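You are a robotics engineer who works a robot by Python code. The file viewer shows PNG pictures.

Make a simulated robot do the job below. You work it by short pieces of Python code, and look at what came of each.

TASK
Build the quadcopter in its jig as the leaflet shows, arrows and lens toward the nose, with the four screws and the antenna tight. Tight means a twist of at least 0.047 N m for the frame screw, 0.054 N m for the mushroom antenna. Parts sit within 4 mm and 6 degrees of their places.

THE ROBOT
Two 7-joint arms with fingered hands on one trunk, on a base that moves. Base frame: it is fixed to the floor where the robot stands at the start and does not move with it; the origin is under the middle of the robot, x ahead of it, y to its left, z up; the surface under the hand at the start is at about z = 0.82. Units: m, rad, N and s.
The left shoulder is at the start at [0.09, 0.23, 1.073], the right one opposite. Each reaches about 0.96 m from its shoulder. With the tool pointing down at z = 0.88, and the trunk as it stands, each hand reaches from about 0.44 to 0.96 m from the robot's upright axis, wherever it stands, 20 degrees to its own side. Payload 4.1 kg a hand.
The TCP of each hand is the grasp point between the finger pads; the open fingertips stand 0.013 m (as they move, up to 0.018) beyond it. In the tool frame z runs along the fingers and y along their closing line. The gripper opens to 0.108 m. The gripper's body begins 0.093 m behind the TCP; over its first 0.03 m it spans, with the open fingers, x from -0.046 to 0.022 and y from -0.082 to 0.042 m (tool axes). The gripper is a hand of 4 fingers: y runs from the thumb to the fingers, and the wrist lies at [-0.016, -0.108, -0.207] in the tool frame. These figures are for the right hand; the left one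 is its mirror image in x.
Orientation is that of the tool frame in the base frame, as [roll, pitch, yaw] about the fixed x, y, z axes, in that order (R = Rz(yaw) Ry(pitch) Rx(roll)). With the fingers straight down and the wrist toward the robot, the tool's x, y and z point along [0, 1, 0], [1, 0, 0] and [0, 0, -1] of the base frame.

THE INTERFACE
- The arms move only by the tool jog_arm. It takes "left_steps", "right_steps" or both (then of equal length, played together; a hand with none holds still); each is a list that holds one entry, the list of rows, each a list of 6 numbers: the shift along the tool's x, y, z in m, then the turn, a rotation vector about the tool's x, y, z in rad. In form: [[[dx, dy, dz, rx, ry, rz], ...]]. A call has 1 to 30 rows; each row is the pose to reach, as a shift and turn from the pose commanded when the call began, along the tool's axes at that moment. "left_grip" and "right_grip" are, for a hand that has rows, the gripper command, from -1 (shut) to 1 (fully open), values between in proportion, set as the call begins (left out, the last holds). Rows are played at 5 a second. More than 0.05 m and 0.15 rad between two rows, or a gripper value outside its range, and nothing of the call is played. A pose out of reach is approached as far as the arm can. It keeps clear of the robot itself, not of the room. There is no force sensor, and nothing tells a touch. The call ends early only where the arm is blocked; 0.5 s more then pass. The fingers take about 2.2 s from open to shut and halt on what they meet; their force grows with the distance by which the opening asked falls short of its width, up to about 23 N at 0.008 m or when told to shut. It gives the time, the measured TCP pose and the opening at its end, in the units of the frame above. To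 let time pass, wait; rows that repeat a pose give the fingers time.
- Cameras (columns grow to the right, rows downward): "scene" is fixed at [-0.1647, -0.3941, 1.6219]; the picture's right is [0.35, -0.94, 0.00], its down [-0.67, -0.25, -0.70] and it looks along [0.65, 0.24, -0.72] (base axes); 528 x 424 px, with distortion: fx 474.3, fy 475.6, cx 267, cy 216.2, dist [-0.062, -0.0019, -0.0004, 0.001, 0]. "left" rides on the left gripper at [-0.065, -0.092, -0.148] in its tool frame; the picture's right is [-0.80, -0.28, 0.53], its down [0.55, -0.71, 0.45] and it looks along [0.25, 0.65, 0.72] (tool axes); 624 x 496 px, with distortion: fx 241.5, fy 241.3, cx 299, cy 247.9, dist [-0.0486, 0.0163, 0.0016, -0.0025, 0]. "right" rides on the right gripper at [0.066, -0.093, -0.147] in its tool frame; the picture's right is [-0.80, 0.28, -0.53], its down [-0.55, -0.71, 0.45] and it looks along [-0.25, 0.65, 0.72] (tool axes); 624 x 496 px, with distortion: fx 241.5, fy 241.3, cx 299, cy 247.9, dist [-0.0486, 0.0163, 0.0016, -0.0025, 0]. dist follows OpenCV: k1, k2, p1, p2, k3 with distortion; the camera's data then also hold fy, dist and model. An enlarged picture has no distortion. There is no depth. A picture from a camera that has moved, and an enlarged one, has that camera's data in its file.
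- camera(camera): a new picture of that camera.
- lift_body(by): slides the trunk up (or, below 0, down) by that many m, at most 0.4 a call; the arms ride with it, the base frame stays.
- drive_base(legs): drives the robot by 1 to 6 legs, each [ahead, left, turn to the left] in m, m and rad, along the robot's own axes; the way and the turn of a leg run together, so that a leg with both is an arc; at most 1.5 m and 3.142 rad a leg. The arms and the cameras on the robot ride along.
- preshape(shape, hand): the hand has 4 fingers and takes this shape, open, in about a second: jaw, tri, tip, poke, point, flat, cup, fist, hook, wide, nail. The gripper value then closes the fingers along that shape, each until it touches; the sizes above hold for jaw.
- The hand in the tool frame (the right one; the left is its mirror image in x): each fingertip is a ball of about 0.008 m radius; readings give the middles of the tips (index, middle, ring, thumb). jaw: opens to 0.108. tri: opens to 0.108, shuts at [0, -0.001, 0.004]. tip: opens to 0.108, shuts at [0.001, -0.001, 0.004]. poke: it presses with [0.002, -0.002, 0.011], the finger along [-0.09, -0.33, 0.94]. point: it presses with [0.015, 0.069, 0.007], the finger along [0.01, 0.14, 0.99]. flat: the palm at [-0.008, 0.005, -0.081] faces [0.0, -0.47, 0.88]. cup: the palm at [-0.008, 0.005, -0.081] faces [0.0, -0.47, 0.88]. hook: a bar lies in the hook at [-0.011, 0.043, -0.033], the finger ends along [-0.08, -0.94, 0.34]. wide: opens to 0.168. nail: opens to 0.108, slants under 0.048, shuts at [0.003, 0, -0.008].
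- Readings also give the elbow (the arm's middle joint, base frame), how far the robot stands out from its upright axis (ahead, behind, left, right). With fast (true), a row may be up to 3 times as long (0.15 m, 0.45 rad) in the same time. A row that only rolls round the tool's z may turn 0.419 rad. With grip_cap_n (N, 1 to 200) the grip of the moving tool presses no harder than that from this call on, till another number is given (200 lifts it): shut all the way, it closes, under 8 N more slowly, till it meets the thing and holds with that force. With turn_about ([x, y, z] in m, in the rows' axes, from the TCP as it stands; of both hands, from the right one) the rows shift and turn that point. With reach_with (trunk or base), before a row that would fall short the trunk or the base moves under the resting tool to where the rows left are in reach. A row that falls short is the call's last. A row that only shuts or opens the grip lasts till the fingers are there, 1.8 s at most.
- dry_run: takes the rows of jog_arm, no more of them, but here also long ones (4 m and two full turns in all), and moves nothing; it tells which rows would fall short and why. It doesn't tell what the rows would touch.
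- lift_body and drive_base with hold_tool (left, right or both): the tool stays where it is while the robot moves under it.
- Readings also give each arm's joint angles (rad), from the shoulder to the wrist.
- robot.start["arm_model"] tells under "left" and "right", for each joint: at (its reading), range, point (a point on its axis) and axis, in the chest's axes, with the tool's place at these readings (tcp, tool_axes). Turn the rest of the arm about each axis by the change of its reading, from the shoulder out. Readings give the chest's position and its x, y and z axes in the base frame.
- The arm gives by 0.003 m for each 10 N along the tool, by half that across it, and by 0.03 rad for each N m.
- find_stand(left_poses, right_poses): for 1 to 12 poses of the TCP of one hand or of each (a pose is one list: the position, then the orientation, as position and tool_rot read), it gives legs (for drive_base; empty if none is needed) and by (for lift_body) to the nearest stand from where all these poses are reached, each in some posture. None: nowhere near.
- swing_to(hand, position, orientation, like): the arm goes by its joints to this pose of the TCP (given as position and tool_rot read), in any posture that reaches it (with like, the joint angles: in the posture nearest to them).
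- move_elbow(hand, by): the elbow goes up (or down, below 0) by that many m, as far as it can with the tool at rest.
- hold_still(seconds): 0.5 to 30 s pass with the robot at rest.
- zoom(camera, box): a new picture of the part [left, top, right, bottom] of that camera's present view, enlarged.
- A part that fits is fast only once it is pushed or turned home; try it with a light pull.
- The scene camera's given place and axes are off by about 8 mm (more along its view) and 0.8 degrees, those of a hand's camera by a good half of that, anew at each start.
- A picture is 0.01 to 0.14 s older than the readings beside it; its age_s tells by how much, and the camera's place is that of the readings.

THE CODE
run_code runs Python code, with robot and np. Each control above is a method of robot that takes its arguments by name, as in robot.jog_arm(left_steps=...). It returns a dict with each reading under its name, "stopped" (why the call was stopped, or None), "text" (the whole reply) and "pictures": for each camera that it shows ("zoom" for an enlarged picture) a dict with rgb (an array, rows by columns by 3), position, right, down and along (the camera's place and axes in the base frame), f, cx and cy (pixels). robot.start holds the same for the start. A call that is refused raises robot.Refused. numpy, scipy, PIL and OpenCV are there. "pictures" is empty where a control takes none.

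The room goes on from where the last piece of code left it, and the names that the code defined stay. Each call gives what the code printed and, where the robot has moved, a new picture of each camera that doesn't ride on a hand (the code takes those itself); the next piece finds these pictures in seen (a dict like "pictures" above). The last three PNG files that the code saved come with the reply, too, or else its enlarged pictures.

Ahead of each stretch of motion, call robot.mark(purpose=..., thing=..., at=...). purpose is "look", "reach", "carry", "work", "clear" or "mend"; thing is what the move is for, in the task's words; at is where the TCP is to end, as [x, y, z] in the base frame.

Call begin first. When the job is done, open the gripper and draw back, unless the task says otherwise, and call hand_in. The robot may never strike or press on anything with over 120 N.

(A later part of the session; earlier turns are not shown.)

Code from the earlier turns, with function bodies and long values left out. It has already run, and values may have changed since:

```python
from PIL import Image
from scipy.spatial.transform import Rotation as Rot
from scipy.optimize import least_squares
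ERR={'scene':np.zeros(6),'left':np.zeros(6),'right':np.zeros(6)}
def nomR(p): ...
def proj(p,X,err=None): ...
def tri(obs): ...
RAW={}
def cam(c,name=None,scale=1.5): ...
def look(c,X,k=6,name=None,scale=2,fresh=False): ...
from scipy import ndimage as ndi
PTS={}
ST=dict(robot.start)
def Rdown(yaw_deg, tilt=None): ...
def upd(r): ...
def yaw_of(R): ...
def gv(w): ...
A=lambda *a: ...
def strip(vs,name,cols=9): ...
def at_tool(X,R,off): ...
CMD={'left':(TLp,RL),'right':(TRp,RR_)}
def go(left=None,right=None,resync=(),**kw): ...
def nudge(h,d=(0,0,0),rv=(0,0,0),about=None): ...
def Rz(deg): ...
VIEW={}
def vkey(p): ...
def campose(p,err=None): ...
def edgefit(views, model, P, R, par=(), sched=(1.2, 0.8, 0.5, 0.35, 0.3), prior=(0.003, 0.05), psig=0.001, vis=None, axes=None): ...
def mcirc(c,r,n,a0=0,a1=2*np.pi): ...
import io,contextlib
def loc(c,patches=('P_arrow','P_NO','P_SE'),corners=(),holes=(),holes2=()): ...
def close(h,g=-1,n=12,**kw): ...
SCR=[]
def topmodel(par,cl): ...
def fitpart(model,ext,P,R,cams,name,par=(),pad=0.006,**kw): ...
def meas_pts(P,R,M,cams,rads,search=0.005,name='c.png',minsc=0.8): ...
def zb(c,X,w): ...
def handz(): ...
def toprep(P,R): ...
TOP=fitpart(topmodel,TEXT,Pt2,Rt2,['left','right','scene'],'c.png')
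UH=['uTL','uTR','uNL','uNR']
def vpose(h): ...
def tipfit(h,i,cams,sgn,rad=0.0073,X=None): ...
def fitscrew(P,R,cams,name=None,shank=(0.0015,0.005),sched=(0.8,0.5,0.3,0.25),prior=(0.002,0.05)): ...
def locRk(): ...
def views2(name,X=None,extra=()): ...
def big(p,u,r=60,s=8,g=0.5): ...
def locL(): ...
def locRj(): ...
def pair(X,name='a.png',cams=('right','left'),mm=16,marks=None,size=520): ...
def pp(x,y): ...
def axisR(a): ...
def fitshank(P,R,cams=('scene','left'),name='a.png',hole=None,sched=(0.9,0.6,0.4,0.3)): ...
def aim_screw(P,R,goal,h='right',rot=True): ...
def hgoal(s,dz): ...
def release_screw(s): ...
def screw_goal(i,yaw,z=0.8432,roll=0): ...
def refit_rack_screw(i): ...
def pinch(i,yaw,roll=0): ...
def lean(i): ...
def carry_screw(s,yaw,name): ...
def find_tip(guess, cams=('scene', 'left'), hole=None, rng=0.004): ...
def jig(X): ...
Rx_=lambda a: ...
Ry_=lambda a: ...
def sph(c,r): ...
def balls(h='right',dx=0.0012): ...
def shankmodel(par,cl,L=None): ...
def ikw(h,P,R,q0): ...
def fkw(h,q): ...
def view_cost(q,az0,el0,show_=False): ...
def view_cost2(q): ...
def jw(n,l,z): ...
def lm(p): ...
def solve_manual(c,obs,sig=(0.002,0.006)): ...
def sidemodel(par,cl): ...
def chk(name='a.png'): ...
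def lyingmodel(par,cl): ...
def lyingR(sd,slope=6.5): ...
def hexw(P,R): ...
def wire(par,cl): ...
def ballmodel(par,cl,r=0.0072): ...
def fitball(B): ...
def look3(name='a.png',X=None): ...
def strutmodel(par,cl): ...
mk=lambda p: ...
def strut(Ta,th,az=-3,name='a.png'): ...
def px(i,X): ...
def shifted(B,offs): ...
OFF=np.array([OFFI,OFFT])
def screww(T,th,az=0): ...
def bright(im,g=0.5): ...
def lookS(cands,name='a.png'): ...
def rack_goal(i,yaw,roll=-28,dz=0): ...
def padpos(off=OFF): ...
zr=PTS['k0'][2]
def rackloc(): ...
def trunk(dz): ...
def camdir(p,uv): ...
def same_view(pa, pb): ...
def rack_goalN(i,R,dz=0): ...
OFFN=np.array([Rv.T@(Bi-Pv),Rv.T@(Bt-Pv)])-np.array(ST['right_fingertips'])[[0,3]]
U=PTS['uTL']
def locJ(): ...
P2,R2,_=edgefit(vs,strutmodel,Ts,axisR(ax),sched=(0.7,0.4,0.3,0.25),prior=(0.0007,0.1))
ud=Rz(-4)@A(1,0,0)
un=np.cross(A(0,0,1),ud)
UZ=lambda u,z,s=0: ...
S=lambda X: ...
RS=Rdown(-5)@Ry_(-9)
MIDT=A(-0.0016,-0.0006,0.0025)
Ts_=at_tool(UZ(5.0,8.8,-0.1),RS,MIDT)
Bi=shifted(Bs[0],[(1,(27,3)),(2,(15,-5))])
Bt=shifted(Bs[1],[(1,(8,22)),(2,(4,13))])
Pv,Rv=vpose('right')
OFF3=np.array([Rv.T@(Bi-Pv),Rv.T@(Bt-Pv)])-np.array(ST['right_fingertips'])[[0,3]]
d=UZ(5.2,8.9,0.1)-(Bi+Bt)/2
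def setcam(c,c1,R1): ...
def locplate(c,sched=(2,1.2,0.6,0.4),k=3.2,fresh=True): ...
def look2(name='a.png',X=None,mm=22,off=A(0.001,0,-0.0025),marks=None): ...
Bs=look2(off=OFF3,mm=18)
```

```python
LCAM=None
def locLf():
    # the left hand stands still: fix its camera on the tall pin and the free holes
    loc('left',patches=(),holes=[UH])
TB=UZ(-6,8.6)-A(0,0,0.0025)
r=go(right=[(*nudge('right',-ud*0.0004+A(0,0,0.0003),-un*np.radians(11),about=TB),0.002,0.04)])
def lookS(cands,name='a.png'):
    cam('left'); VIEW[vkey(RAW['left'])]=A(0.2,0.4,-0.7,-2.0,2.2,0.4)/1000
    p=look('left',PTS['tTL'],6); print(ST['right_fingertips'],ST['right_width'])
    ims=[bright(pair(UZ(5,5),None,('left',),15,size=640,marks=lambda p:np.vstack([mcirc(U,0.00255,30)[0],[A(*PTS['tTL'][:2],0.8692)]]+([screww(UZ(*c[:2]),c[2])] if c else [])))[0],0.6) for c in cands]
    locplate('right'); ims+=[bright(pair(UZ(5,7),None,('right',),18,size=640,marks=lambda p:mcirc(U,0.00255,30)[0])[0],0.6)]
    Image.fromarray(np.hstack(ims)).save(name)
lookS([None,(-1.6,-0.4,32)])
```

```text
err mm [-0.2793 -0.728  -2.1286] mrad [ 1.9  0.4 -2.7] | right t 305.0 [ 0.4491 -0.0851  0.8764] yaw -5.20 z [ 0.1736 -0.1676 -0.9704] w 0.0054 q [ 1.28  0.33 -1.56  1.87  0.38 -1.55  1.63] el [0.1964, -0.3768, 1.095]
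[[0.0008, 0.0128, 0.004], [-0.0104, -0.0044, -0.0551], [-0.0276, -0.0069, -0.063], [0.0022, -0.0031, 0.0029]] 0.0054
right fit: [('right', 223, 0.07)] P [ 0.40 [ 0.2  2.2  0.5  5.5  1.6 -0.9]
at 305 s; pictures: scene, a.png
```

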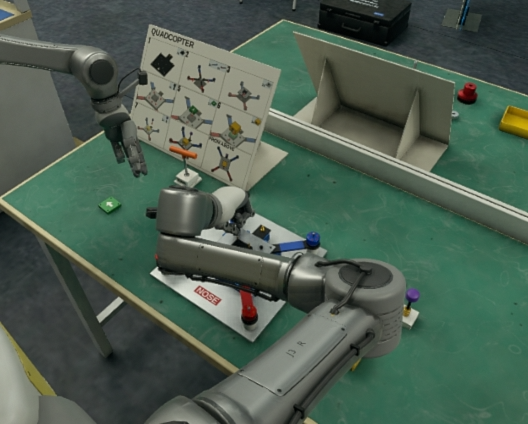

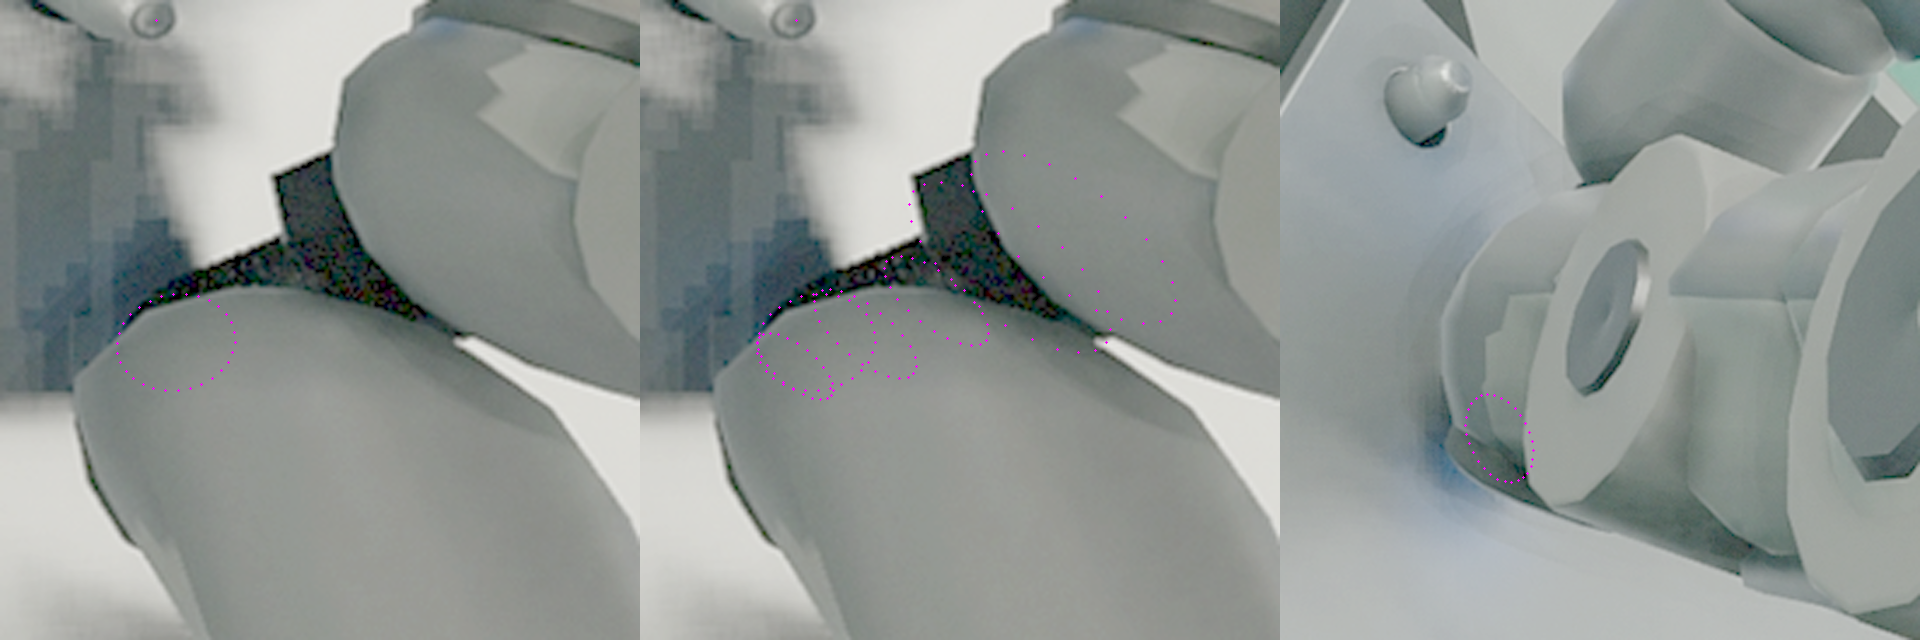

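```python
Qp=UZ(8.2,9.3)-A(0,0,0.0025)
r=go(right=[(*nudge('right',-ud*0.0028+A(0,0,0.0020),-un*np.radians(7),about=Qp),0.0012,0.03)]); lookS([None,(-1.4,-1.5,46)])
```

```text
err mm [-0.2785  0.2202 -0.1234] mrad [-0.1 -0.1 -2.5] | right t 306.8 [ 0.4455 -0.0839  0.8797] yaw -5.19 z [ 0.2906 -0.1779 -0.9402] w 0.0 q [ 1.26  0.33 -1.61  1.89  0.22 -1.59  1.7 ] el [0.1924, -0.379, 1.0802]
[[0.0015, 0.0102, 0.0047], [-0.0103, -0.0035, -0.0511], [-0.0269, -0.0058, -0.0594], [0.0011, -0.0055, 0.0037]] 0.0
right fit: [('right', 221, 0.08)] P [ 0.40 [ 0.4  1.1 -0.6  8.  -0.7  0.4]
at 307 s; pictures: scene, a.png
```

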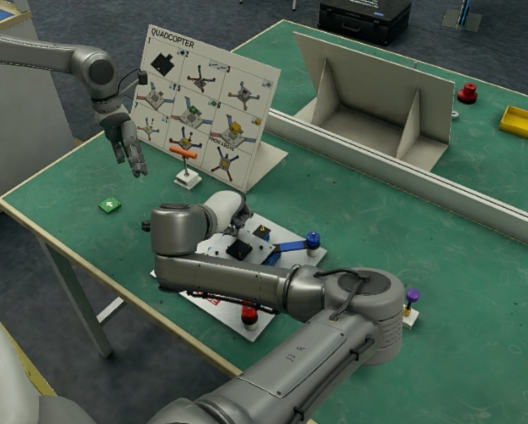

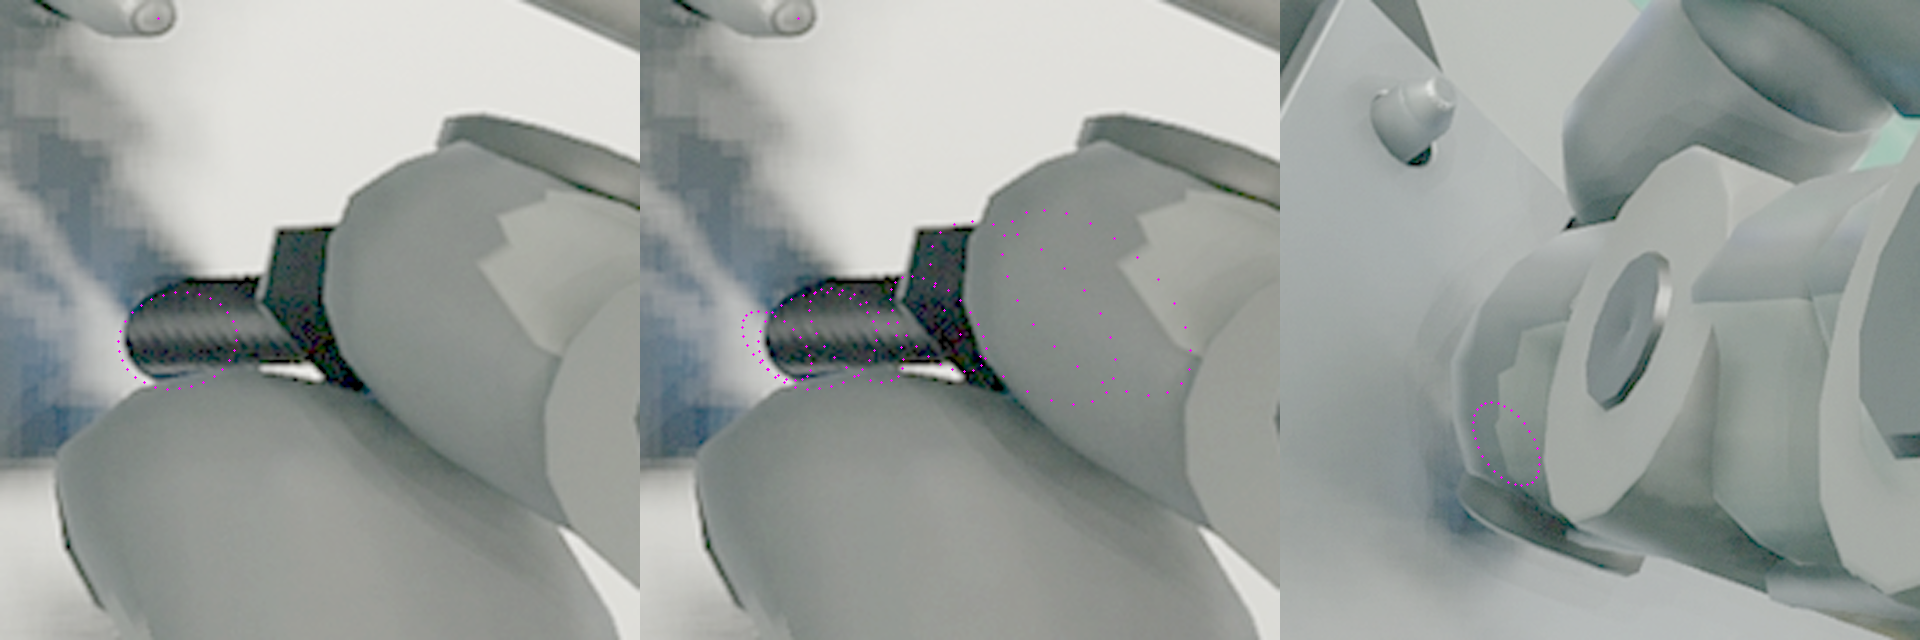

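```python
P,R=CMD['right']
r=go(right=[(P-ud*0.0037+A(0,0,0.0003),R,0.0012),(P-ud*0.0077-A(0,0,0.0008),R,0.0012)]); lookS([None,(0,-9,89)])
```

```text
err mm [-0.0972 -0.8169  1.0766] mrad [ 0.7 -2.2 -1.2] | right t 309.1 [ 0.438  -0.0844  0.8801] yaw -5.14 z [ 0.2928 -0.1769 -0.9397] w 0.0 q [ 1.25  0.33 -1.61  1.92  0.21 -1.61  1.7 ] el [0.1918, -0.3826, 1.0802]
[[0.0024, 0.0035, 0.0038], [-0.0103, -0.0035, -0.0511], [-0.0269, -0.0058, -0.0594], [0.0011, -0.0055, 0.0037]] 0.0
right fit: [('right', 233, 0.08)] P [ 0.40 [0.4 1.7 0.1 8.3 0.5 0.7]
at 311 s; pictures: scene, a.png
```

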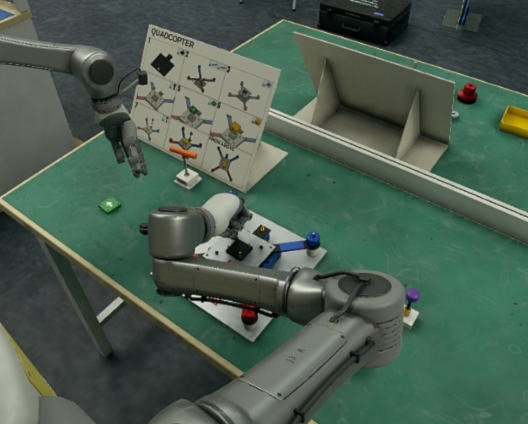

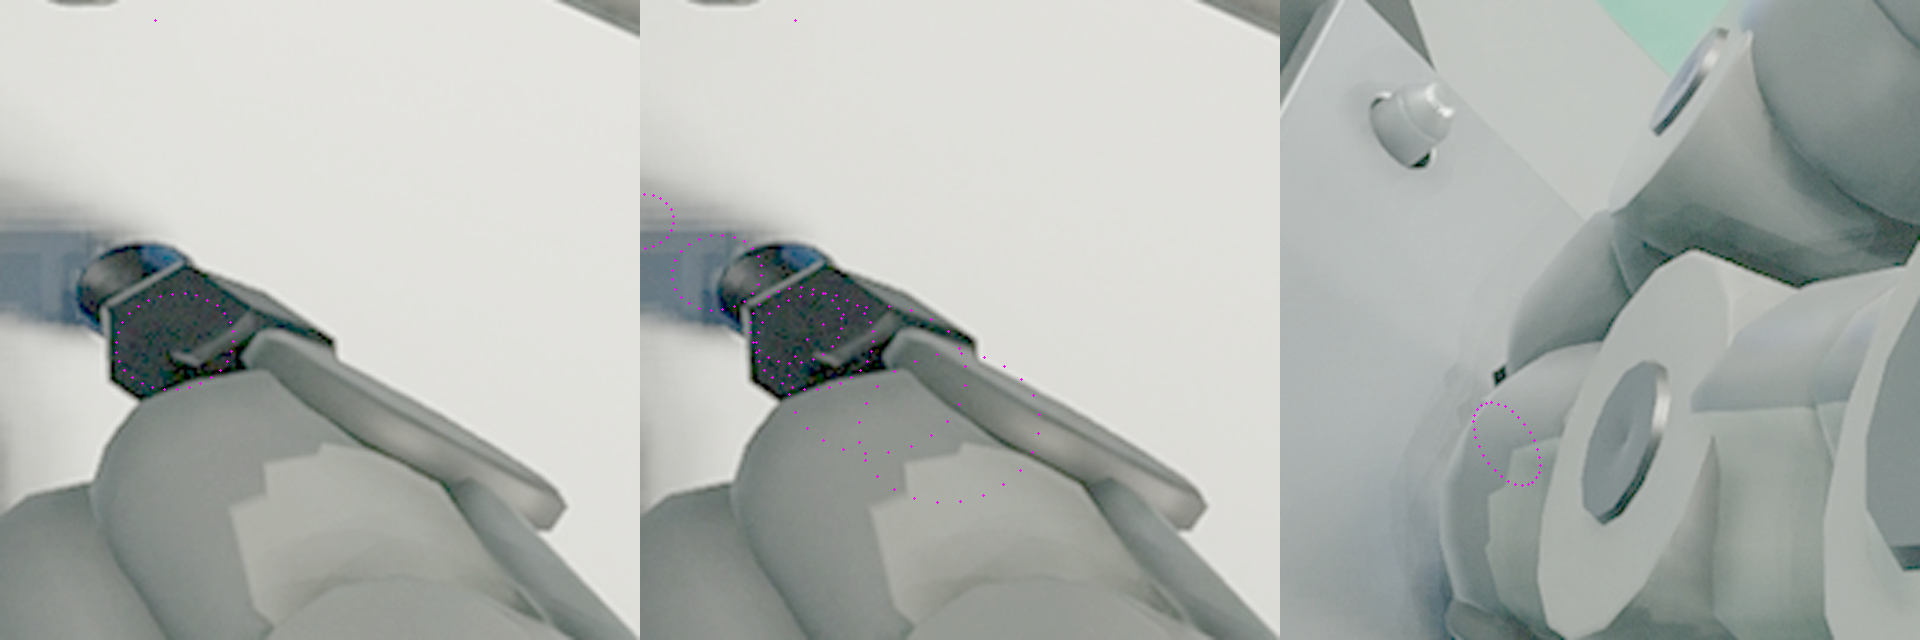

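```python
RN=Rdown(18)@Ry_(-14)@Rx_(-8); X=SCR[3][0].copy(); X[2]=0.8484
BC=A(0.0033,0.0,-0.0115)   # seen middle of the two pads, nail shape, nearly shut
xl=Rdown(18)[:,0]
Tn=at_tool(X+A(0,0,0.006)+xl*0.0011,RN,BC); P,R=CMD['right']
robot.mark(purpose='reach',thing='fourth frame screw',at=Tn.tolist())
r=go(right=[(P+A(0,0,0.028),R,0.012),(P+(Tn-P)*0.4+A(0,0,0.06),Rdown(4)@Ry_(-12)@Rx_(-12),0.035,0.12),(Tn+A(0,0.004,0.055),RN,0.035,0.12)],rg=gv(0.03),grip_cap_n=200)
r=upd(robot.preshape(shape='nail',hand='right'))
cam('scene'); cam('right','b.png',1.5)
ANT0=A(0.391,-0.455,0.87)
pair(ANT0,'a.png',('scene','right'),45,size=800);
```

```text
err mm [ 1.9654 -0.2351  1.4515] mrad [ 0.9 -4.8 -3.8] | right t 315.4 [ 0.4065 -0.4184  0.9006] yaw 19.74 z [ 0.2103 -0.1848 -0.96  ] w 0.0291 q [ 1.25  1.2  -1.66  2.03  0.42 -0.63  1.03] el [-0.0081, -0.6041, 1.2029]
at 316 s; pictures: scene, b.png, a.png
```

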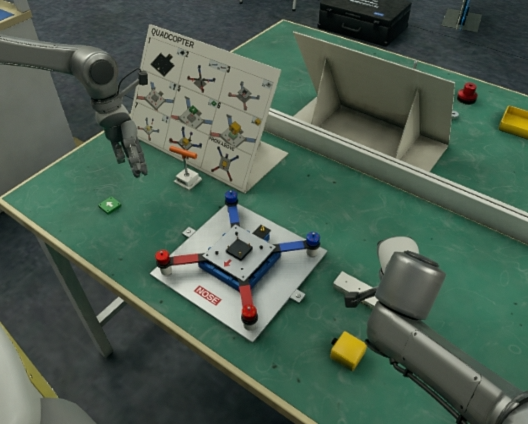

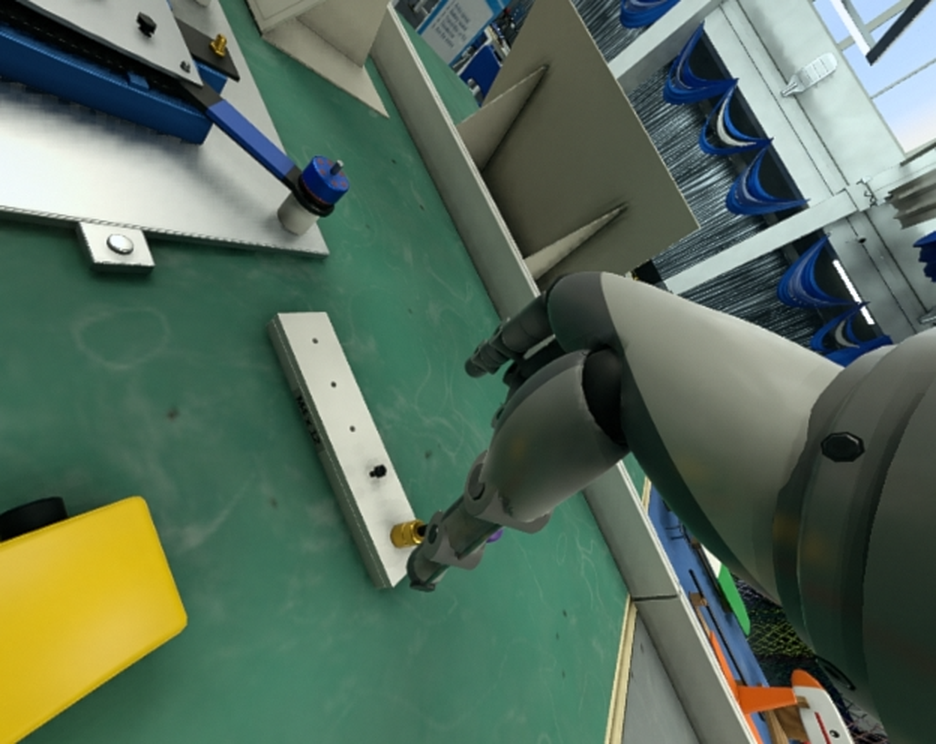

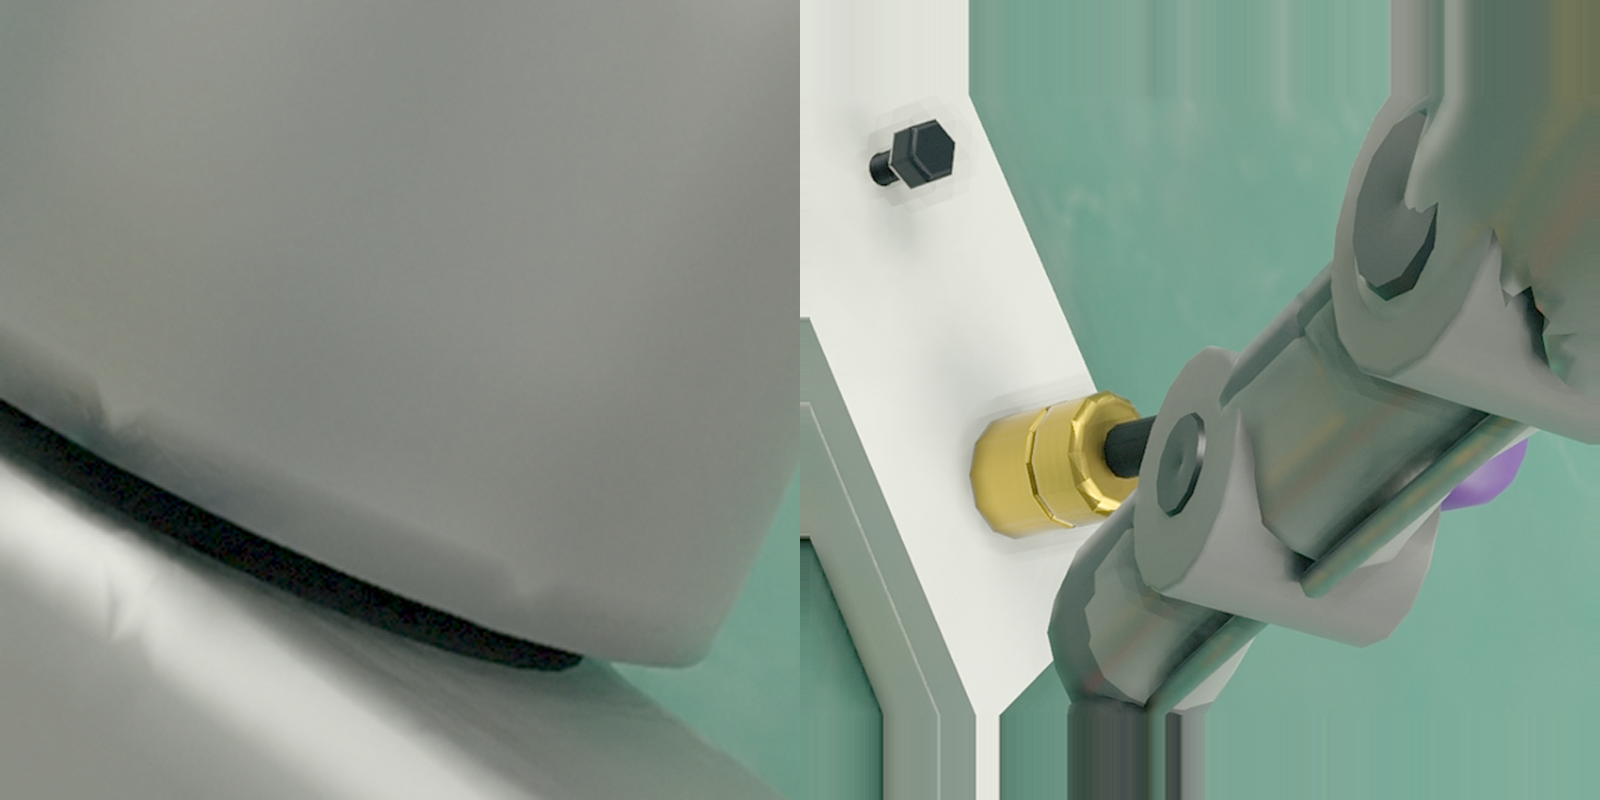

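```python
RN=Rdown(1)@Ry_(-29)@Rx_(-8); print(yaw_of(RN)); xl=Rdown(5)[:,0]
BC=A(0.0024,0.0004,-0.0098)
Tn=at_tool(X+A(0,0,0.0055)+xl*0.002,RN,BC); P,R=CMD['right']
r=go(right=[(Tn+A(0,0.002,0.048),RN,0.002,0.05),(Tn+A(0,0,0.012),RN,0.008)],rg=gv(0.009)); print(ST['right_fingertips'])
cam('scene'); cam('right'); VIEW[vkey(RAW['right'])]=A(0.5,-0.1,0.4,0.9,1.4,1.0)/1000
Bs=padpos(OFFN); S=lambda Y: np.round((Y-X)@Rdown(5)*[1000,1000,-1000],2); print(S(Bs[0]),S(Bs[1]))
PTS['rk2']=A(0.4098,-0.3893,zr)
pair(X+A(0,0,0.008),'a.png',('scene','right'),26,size=700,marks=lambda p:np.vstack([sph(Bs[0],0.0072)(p),sph(Bs[1],0.008)(p),[X,PTS['rk2']]]));
look('scene',X+A(0,-0.02,0.03),4,'b.png',1.5);
```

```text
4.897854955186894
 err mm [-0.1241 -0.1392 -0.227 ] mrad [-2.8 -5.3  1.7] | right t 319.6 [ 0.4023 -0.423   0.8583] yaw 5.02 z [ 0.1529 -0.4797 -0.864 ] w 0.0086 q [ 1.19  1.01 -1.7   2.02  0.19 -1.18  1.24] el [0.0359, -0.5737, 1.152]
[[0.0031, 0.012, -0.0073], [-0.0094, -0.0037, -0.0509], [-0.0267, -0.0065, -0.0603], [0.0005, -0.0128, -0.0088]]
[ 1.16 12.59 17.14] [ -0.29 -12.04  18.07]
at 320 s; pictures: scene, a.png, b.png
```

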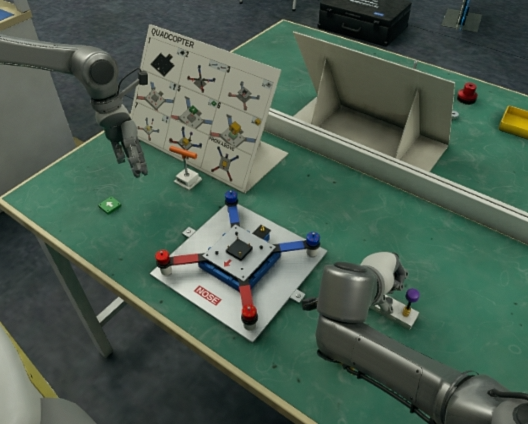

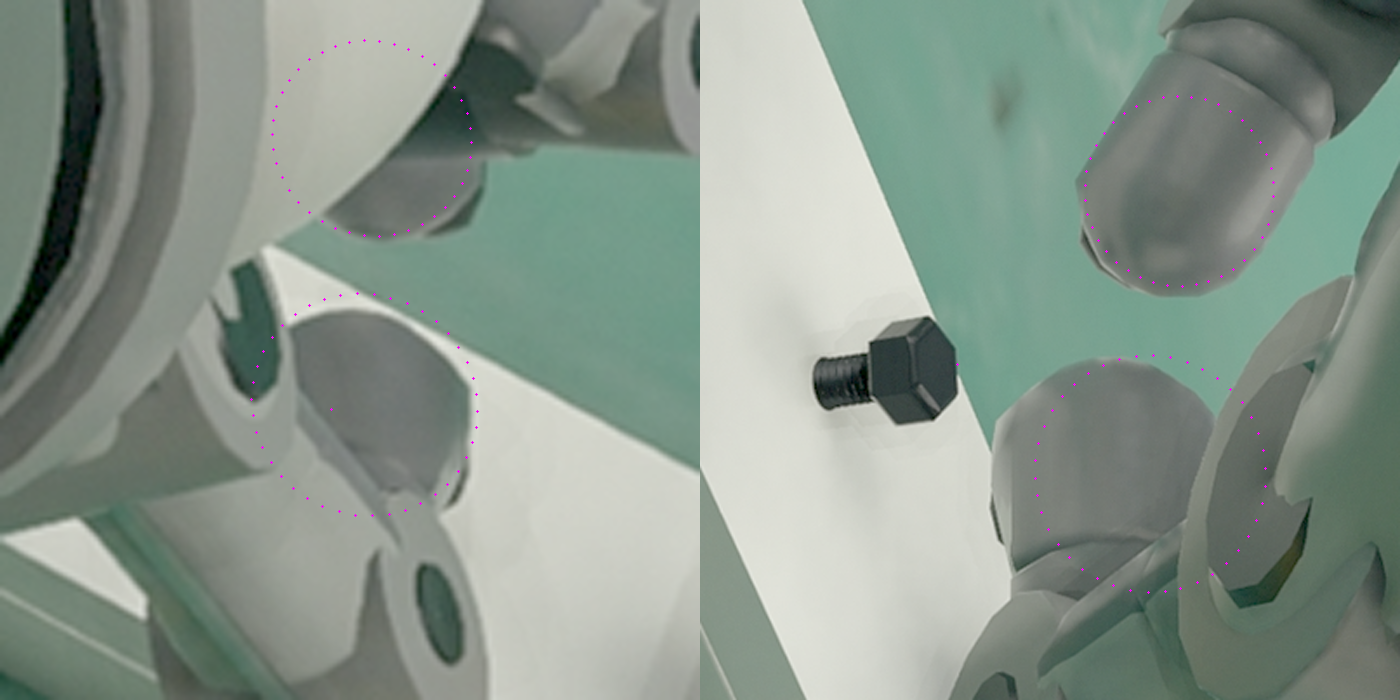

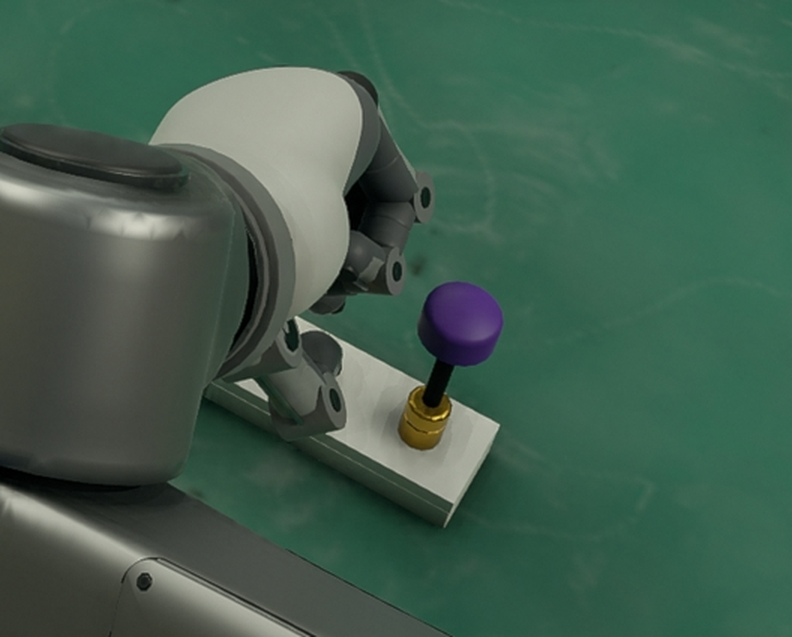

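```python
pk=[pp(376,137),pp(1178,196),pp(360,418),pp(1108,474),pp(933,368)]
LK=(PTS['rk1'],PTS['rk2'],PTS['k0'],PTS['k1'])
ims=[pair(Y,None,('right',),8,size=400,marks=lambda p:np.array([Y]))[0] for Y in LK]; strip(ims,'a.png',4)
```

```text
at 320 s; pictures: a.png
```

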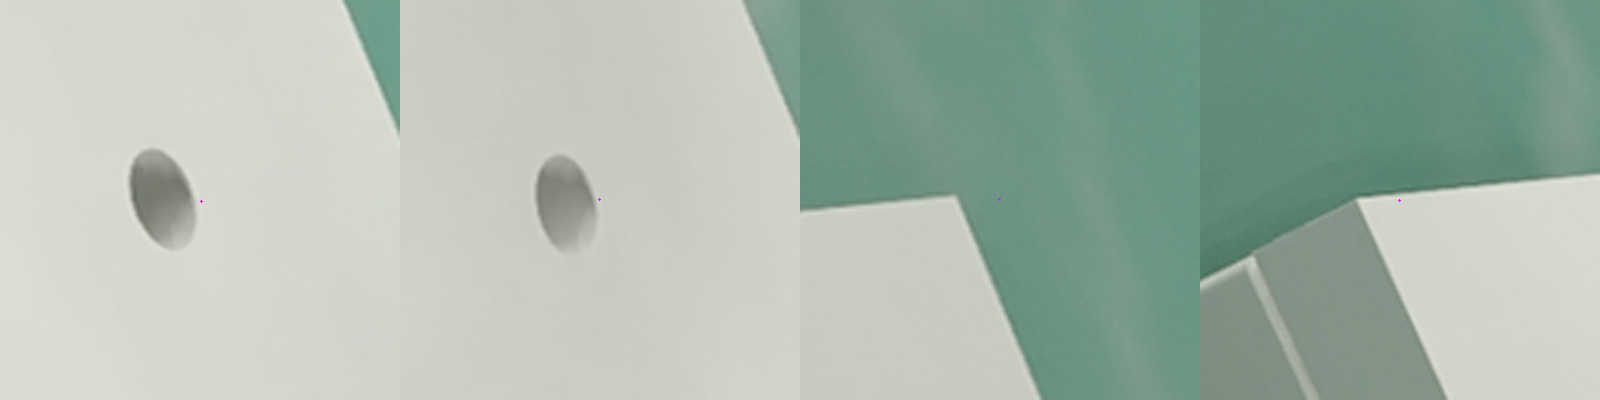

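```python
obs=[]
for Y,(x,y) in zip(LK,[(162,199),(566-400,204),(957-800,196),(1358-1200,199)]):
    pair(Y,None,('right',),8,size=400); obs.append((*pp(x,y),Y))
obs.append((*pk[4],X)); VIEW.pop(vkey(RAW['right']),None); solve_manual('right',obs,sig=(0.0012,0.004)); VR=VIEW[vkey(RAW['right'])].copy()
Bi,e=tri(pk[:2]); Bt,e2=tri(pk[2:4]); print(S(Bi),S(Bt),S((Bi+Bt)/2),e,e2)
Pv,Rv=vpose('right'); print(Rv.T@(Bi-Pv)*1000,Rv.T@(Bt-Pv)*1000); Bs=padpos(OFFN); print(S(Bs[0]),S(Bs[1]))
```

```text
view [ 1.7 -0.5  0.8 -0.2  3.2 -0.2] px [1.4, 2.0, 0.6, 0.5, 1.9]
[ 1.09 11.8  18.76] [ -0.25 -11.87  16.42] [ 0.42 -0.04 17.59] [0.00022332332284958739, 0.00022332332284964574] [0.00021397346160416798, 0.0002139734616041543]
[ 3.4728 11.003  -8.5206] [  1.9518 -12.77    -8.4848]
[ 0.41 13.25 18.41] [ -1.02 -11.38  19.34]
at 320 s; pictures: 1738_zoom.png, 1739_zoom.png, 1740_zoom.png
```

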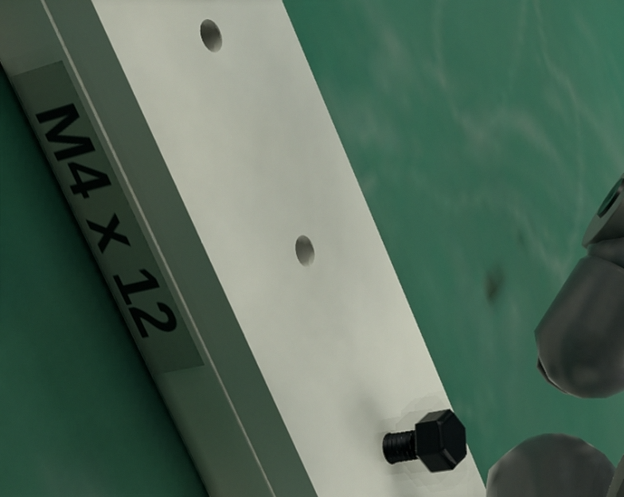

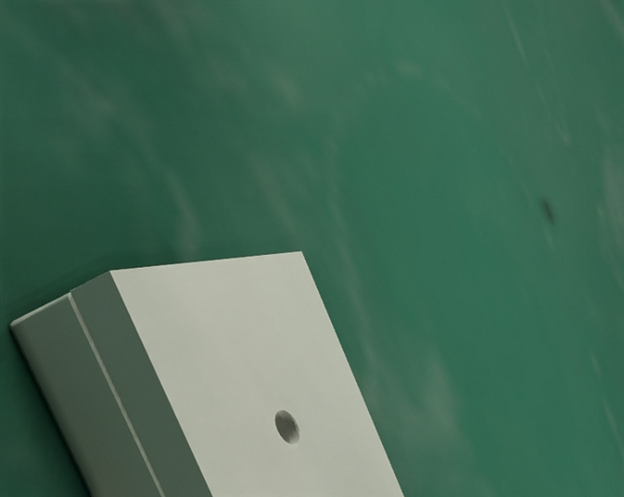

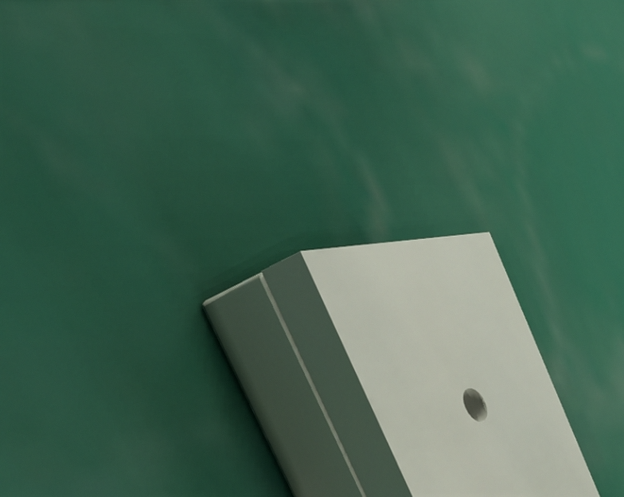

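```python
d=Rdown(5)@A(0.0011,0,0.0116); P,R=CMD['right']
r=go(right=[(P+d+A(0,0,0.004),R,0.004),(P+d,R,0.002)])
def rackview(off=None,name='a.png',mm=20):
    cam('scene'); cam('right'); k=vkey(RAW['right']); VIEW[k]=VR.copy(); obs=[]
    for Y in(PTS['rk1'],PTS['rk2']):
        p=look('right',Y,6); u=proj(p,Y); g=p['rgb'].astype(np.float32).mean(2); y0,x0=int(u[1])-40,int(u[0])-40; w=g[y0:y0+80,x0:x0+80]; bg=ndi.median_filter(w,41)
        m=ndi.binary_fill_holes(ndi.binary_closing(w<bg*0.95,iterations=2)); l,n=ndi.label(m); j=1+np.argmax(ndi.sum(m,l,range(1,n+1))); cy,cx=ndi.center_of_mass(l==j); obs.append((p,A(x0+cx,y0+cy),Y))
    def res(x): VIEW[k]=VR+x; return np.r_[np.concatenate([proj(p,Y)-uv for p,uv,Y in obs]),x/np.array([0.001]*3+[0.002]*3)]
    s=least_squares(res,np.zeros(6),x_scale=0.001); res(s.x); print(np.round(VIEW[k]*1000,1))
    Bs=padpos(OFF4); print(S(Bs[0]),S(Bs[1]),S(Bs.mean(0)),ST['right_fingertips'])
    pair(X+A(0,0,0.003),name,('scene','right'),mm,size=700,marks=lambda p:np.vstack([sph(Bs[0],0.0072)(p),sph(Bs[1],0.008)(p),X-np.outer(np.arange(0,0.0101,0.001),A(0,0,1))])); return Bs
OFF4=np.array([Rv.T@(Bi-Pv),Rv.T@(Bt-Pv)])-np.array([[0.0031,0.012,-0.0073],[0.0005,-0.0128,-0.0088]])
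Bs=rackview()
```

```text
err mm [0.6717 0.165  1.573 ] mrad [-2.8 -5.3  1.7] | right t 320.9 [ 0.403  -0.4216  0.8485] yaw 5.02 z [ 0.1529 -0.4797 -0.864 ] w 0.0086 q [ 1.17  1.   -1.7   2.    0.17 -1.18  1.25] el [0.0411, -0.573, 1.1446]
[ 1.1 -0.7  2.3  0.1  2.8  0. ]
[ 2.02 13.75  7.77] [ 0.68 -9.92  5.43] [1.35 1.92 6.6 ] [[0.0031, 0.012, -0.0073], [-0.0094, -0.0037, -0.0509], [-0.0267, -0.0065, -0.0603], [0.0005, -0.0128, -0.0088]]
at 321 s; pictures: scene, a.png
```

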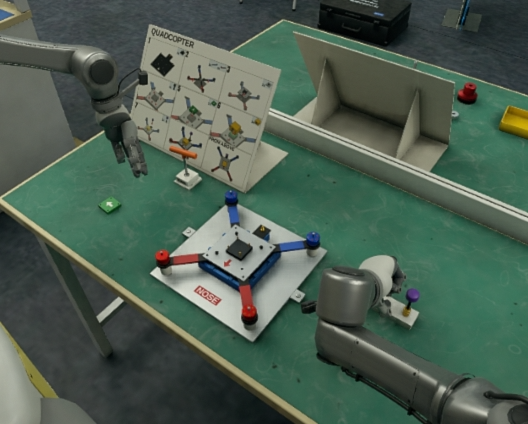

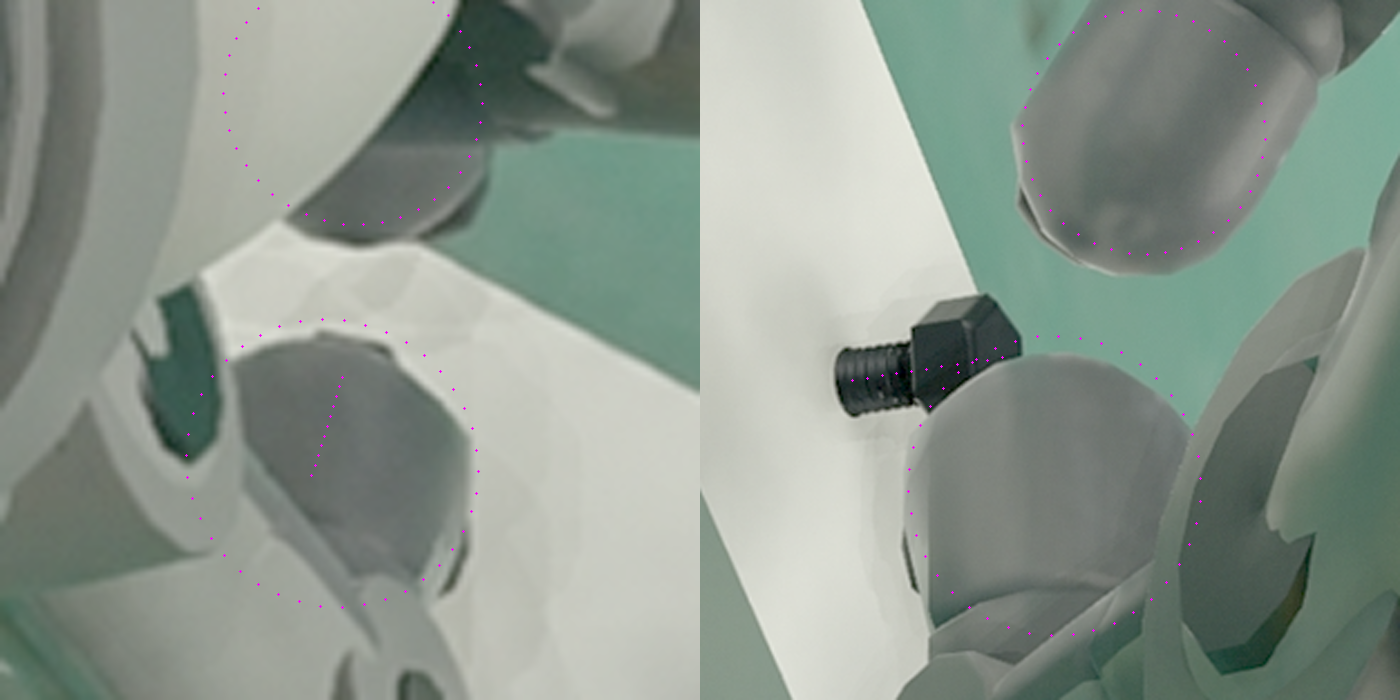

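```python
close('right',n=2,grip_cap_n=4); Bs=rackview(name='b.png',mm=16)
robot.mark(purpose='carry',thing='fourth frame screw',at=(PTS['uNR']+A(0,0,0.012)).tolist())
r=go(right=[(*nudge('right',(0,0,0.0045)),0.003)]); Bs=rackview(mm=16)
```

```text
right t 322.0 [ 0.4032 -0.4216  0.8485] yaw 5.02 z [ 0.1529 -0.4797 -0.864 ] w 0.0 q [ 1.17  1.   -1.7   2.    0.17 -1.18  1.25] el [0.0411, -0.573, 1.1446]
[[0.0028, 0.0067, -0.0074], [-0.0092, -0.004, -0.0546], [-0.0274, -0.0076, -0.0631], [0.0017, -0.0084, -0.0088]]
[ 1.1 -0.7  2.1  0.   2.8 -0. ]
[1.85 8.49 7.45] [ 1.77 -5.45  5.54] [1.81 1.52 6.49] [[0.0028, 0.0067, -0.0074], [-0.0092, -0.004, -0.0546], [-0.0274, -0.0076, -0.0631], [0.0017, -0.0084, -0.0088]]
 err mm [ 0.5717 -0.535  -1.327 ] mrad [-2.8 -5.3  1.7] | right t 323.2 [ 0.4029 -0.4223  0.8501] yaw 5.02 z [ 0.1529 -0.4797 -0.864 ] w 0.0 q [ 1.17  1.   -1.7   2.01  0.18 -1.18  1.24] el [0.0385, -0.5741, 1.1459]
[ 1.  -0.6  1.7 -0.1  2.7  0.1]
[3.41 6.87 8.89] [ 1.26 -5.17  7.83] [2.33 0.85 8.36] [[0.0046, 0.0058, -0.0083], [-0.0091, -0.0036, -0.0588], [-0.0266, -0.006, -0.0666], [0.0014, -0.0073, -0.0092]]
at 323 s; pictures: scene, b.png, a.png
```

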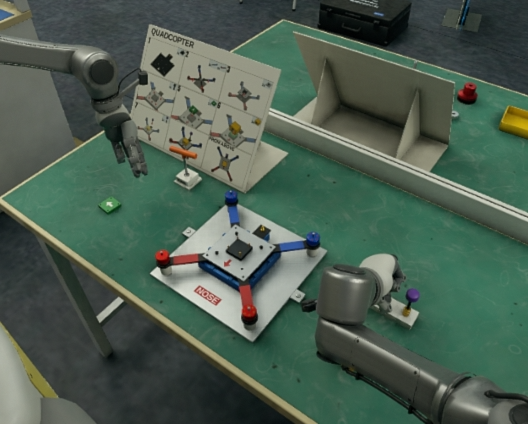

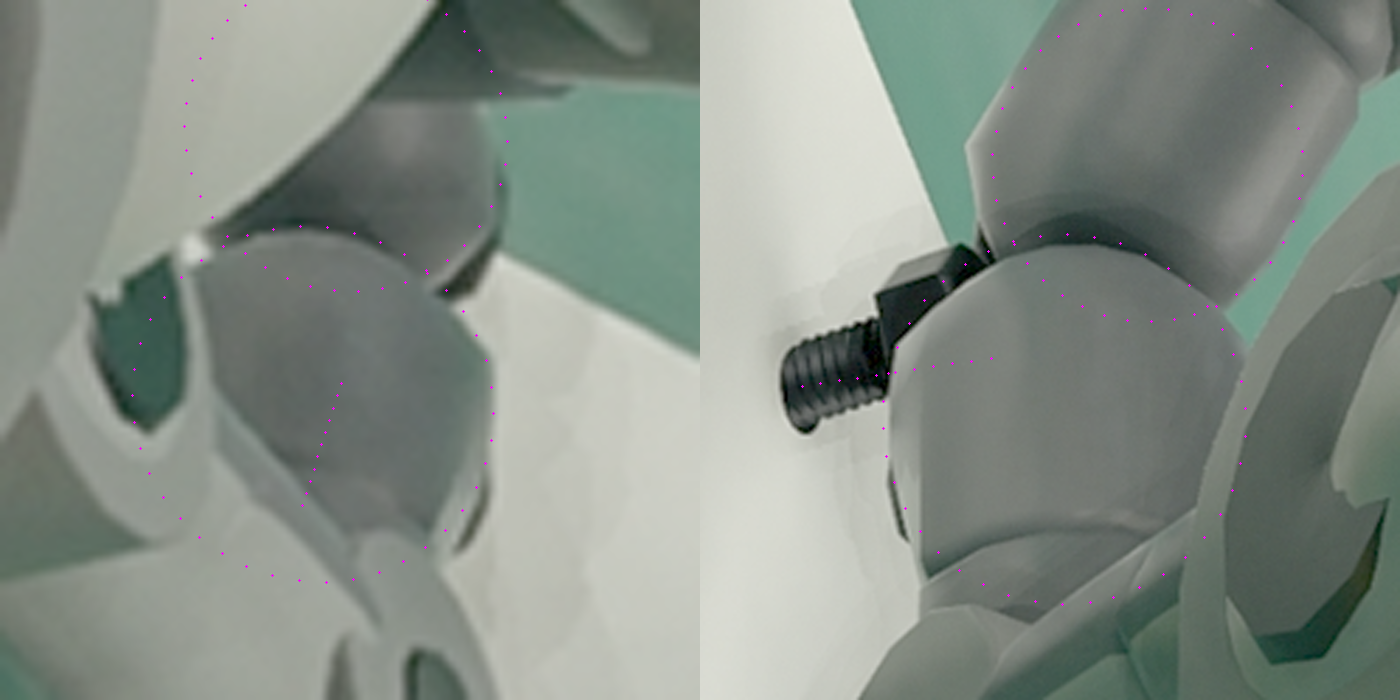

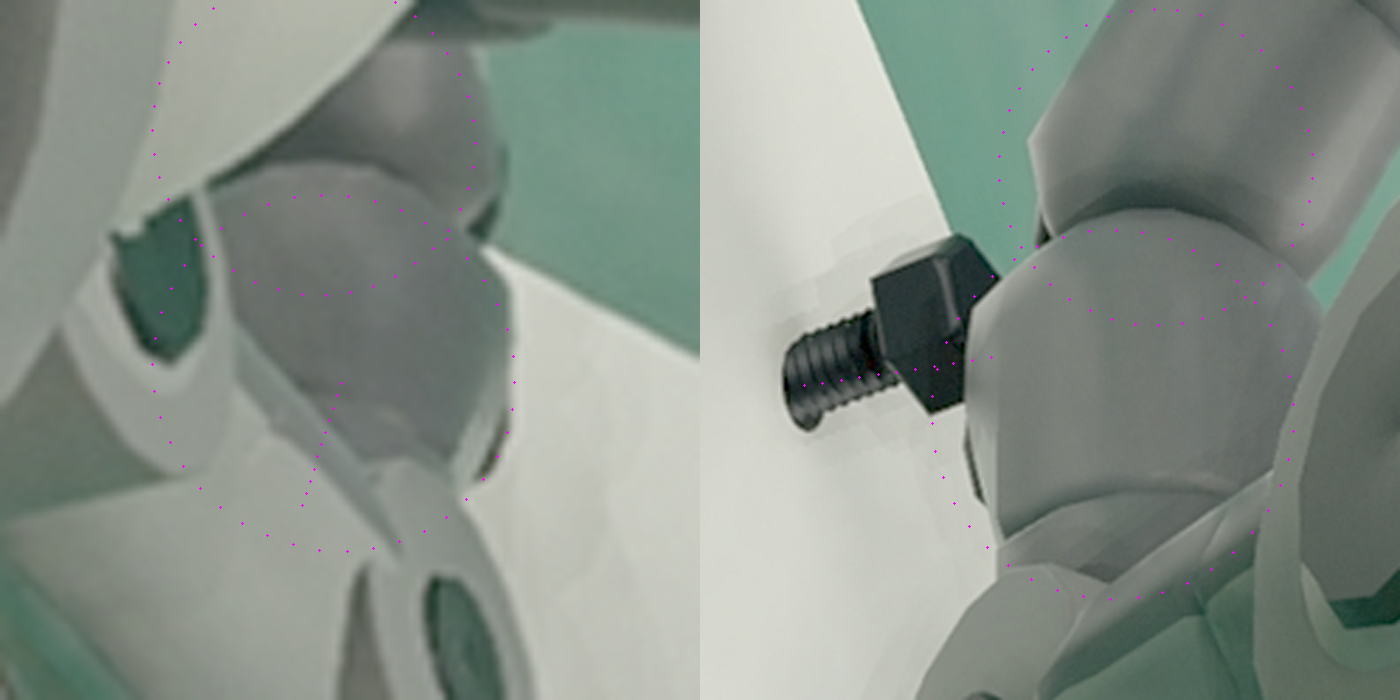

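```python
pz=look('scene',X+A(0,-0.02,0.03),5,'b.png',2); print(pz['rgb'].shape)
cam('right','a.png',2); VIEW[vkey(RAW['right'])]=A(1.,-0.6,1.7,-0.1,2.7,0.1)/1000
```

```text
(425, 528, 3)
at 323 s; pictures: b.png, a.png
```

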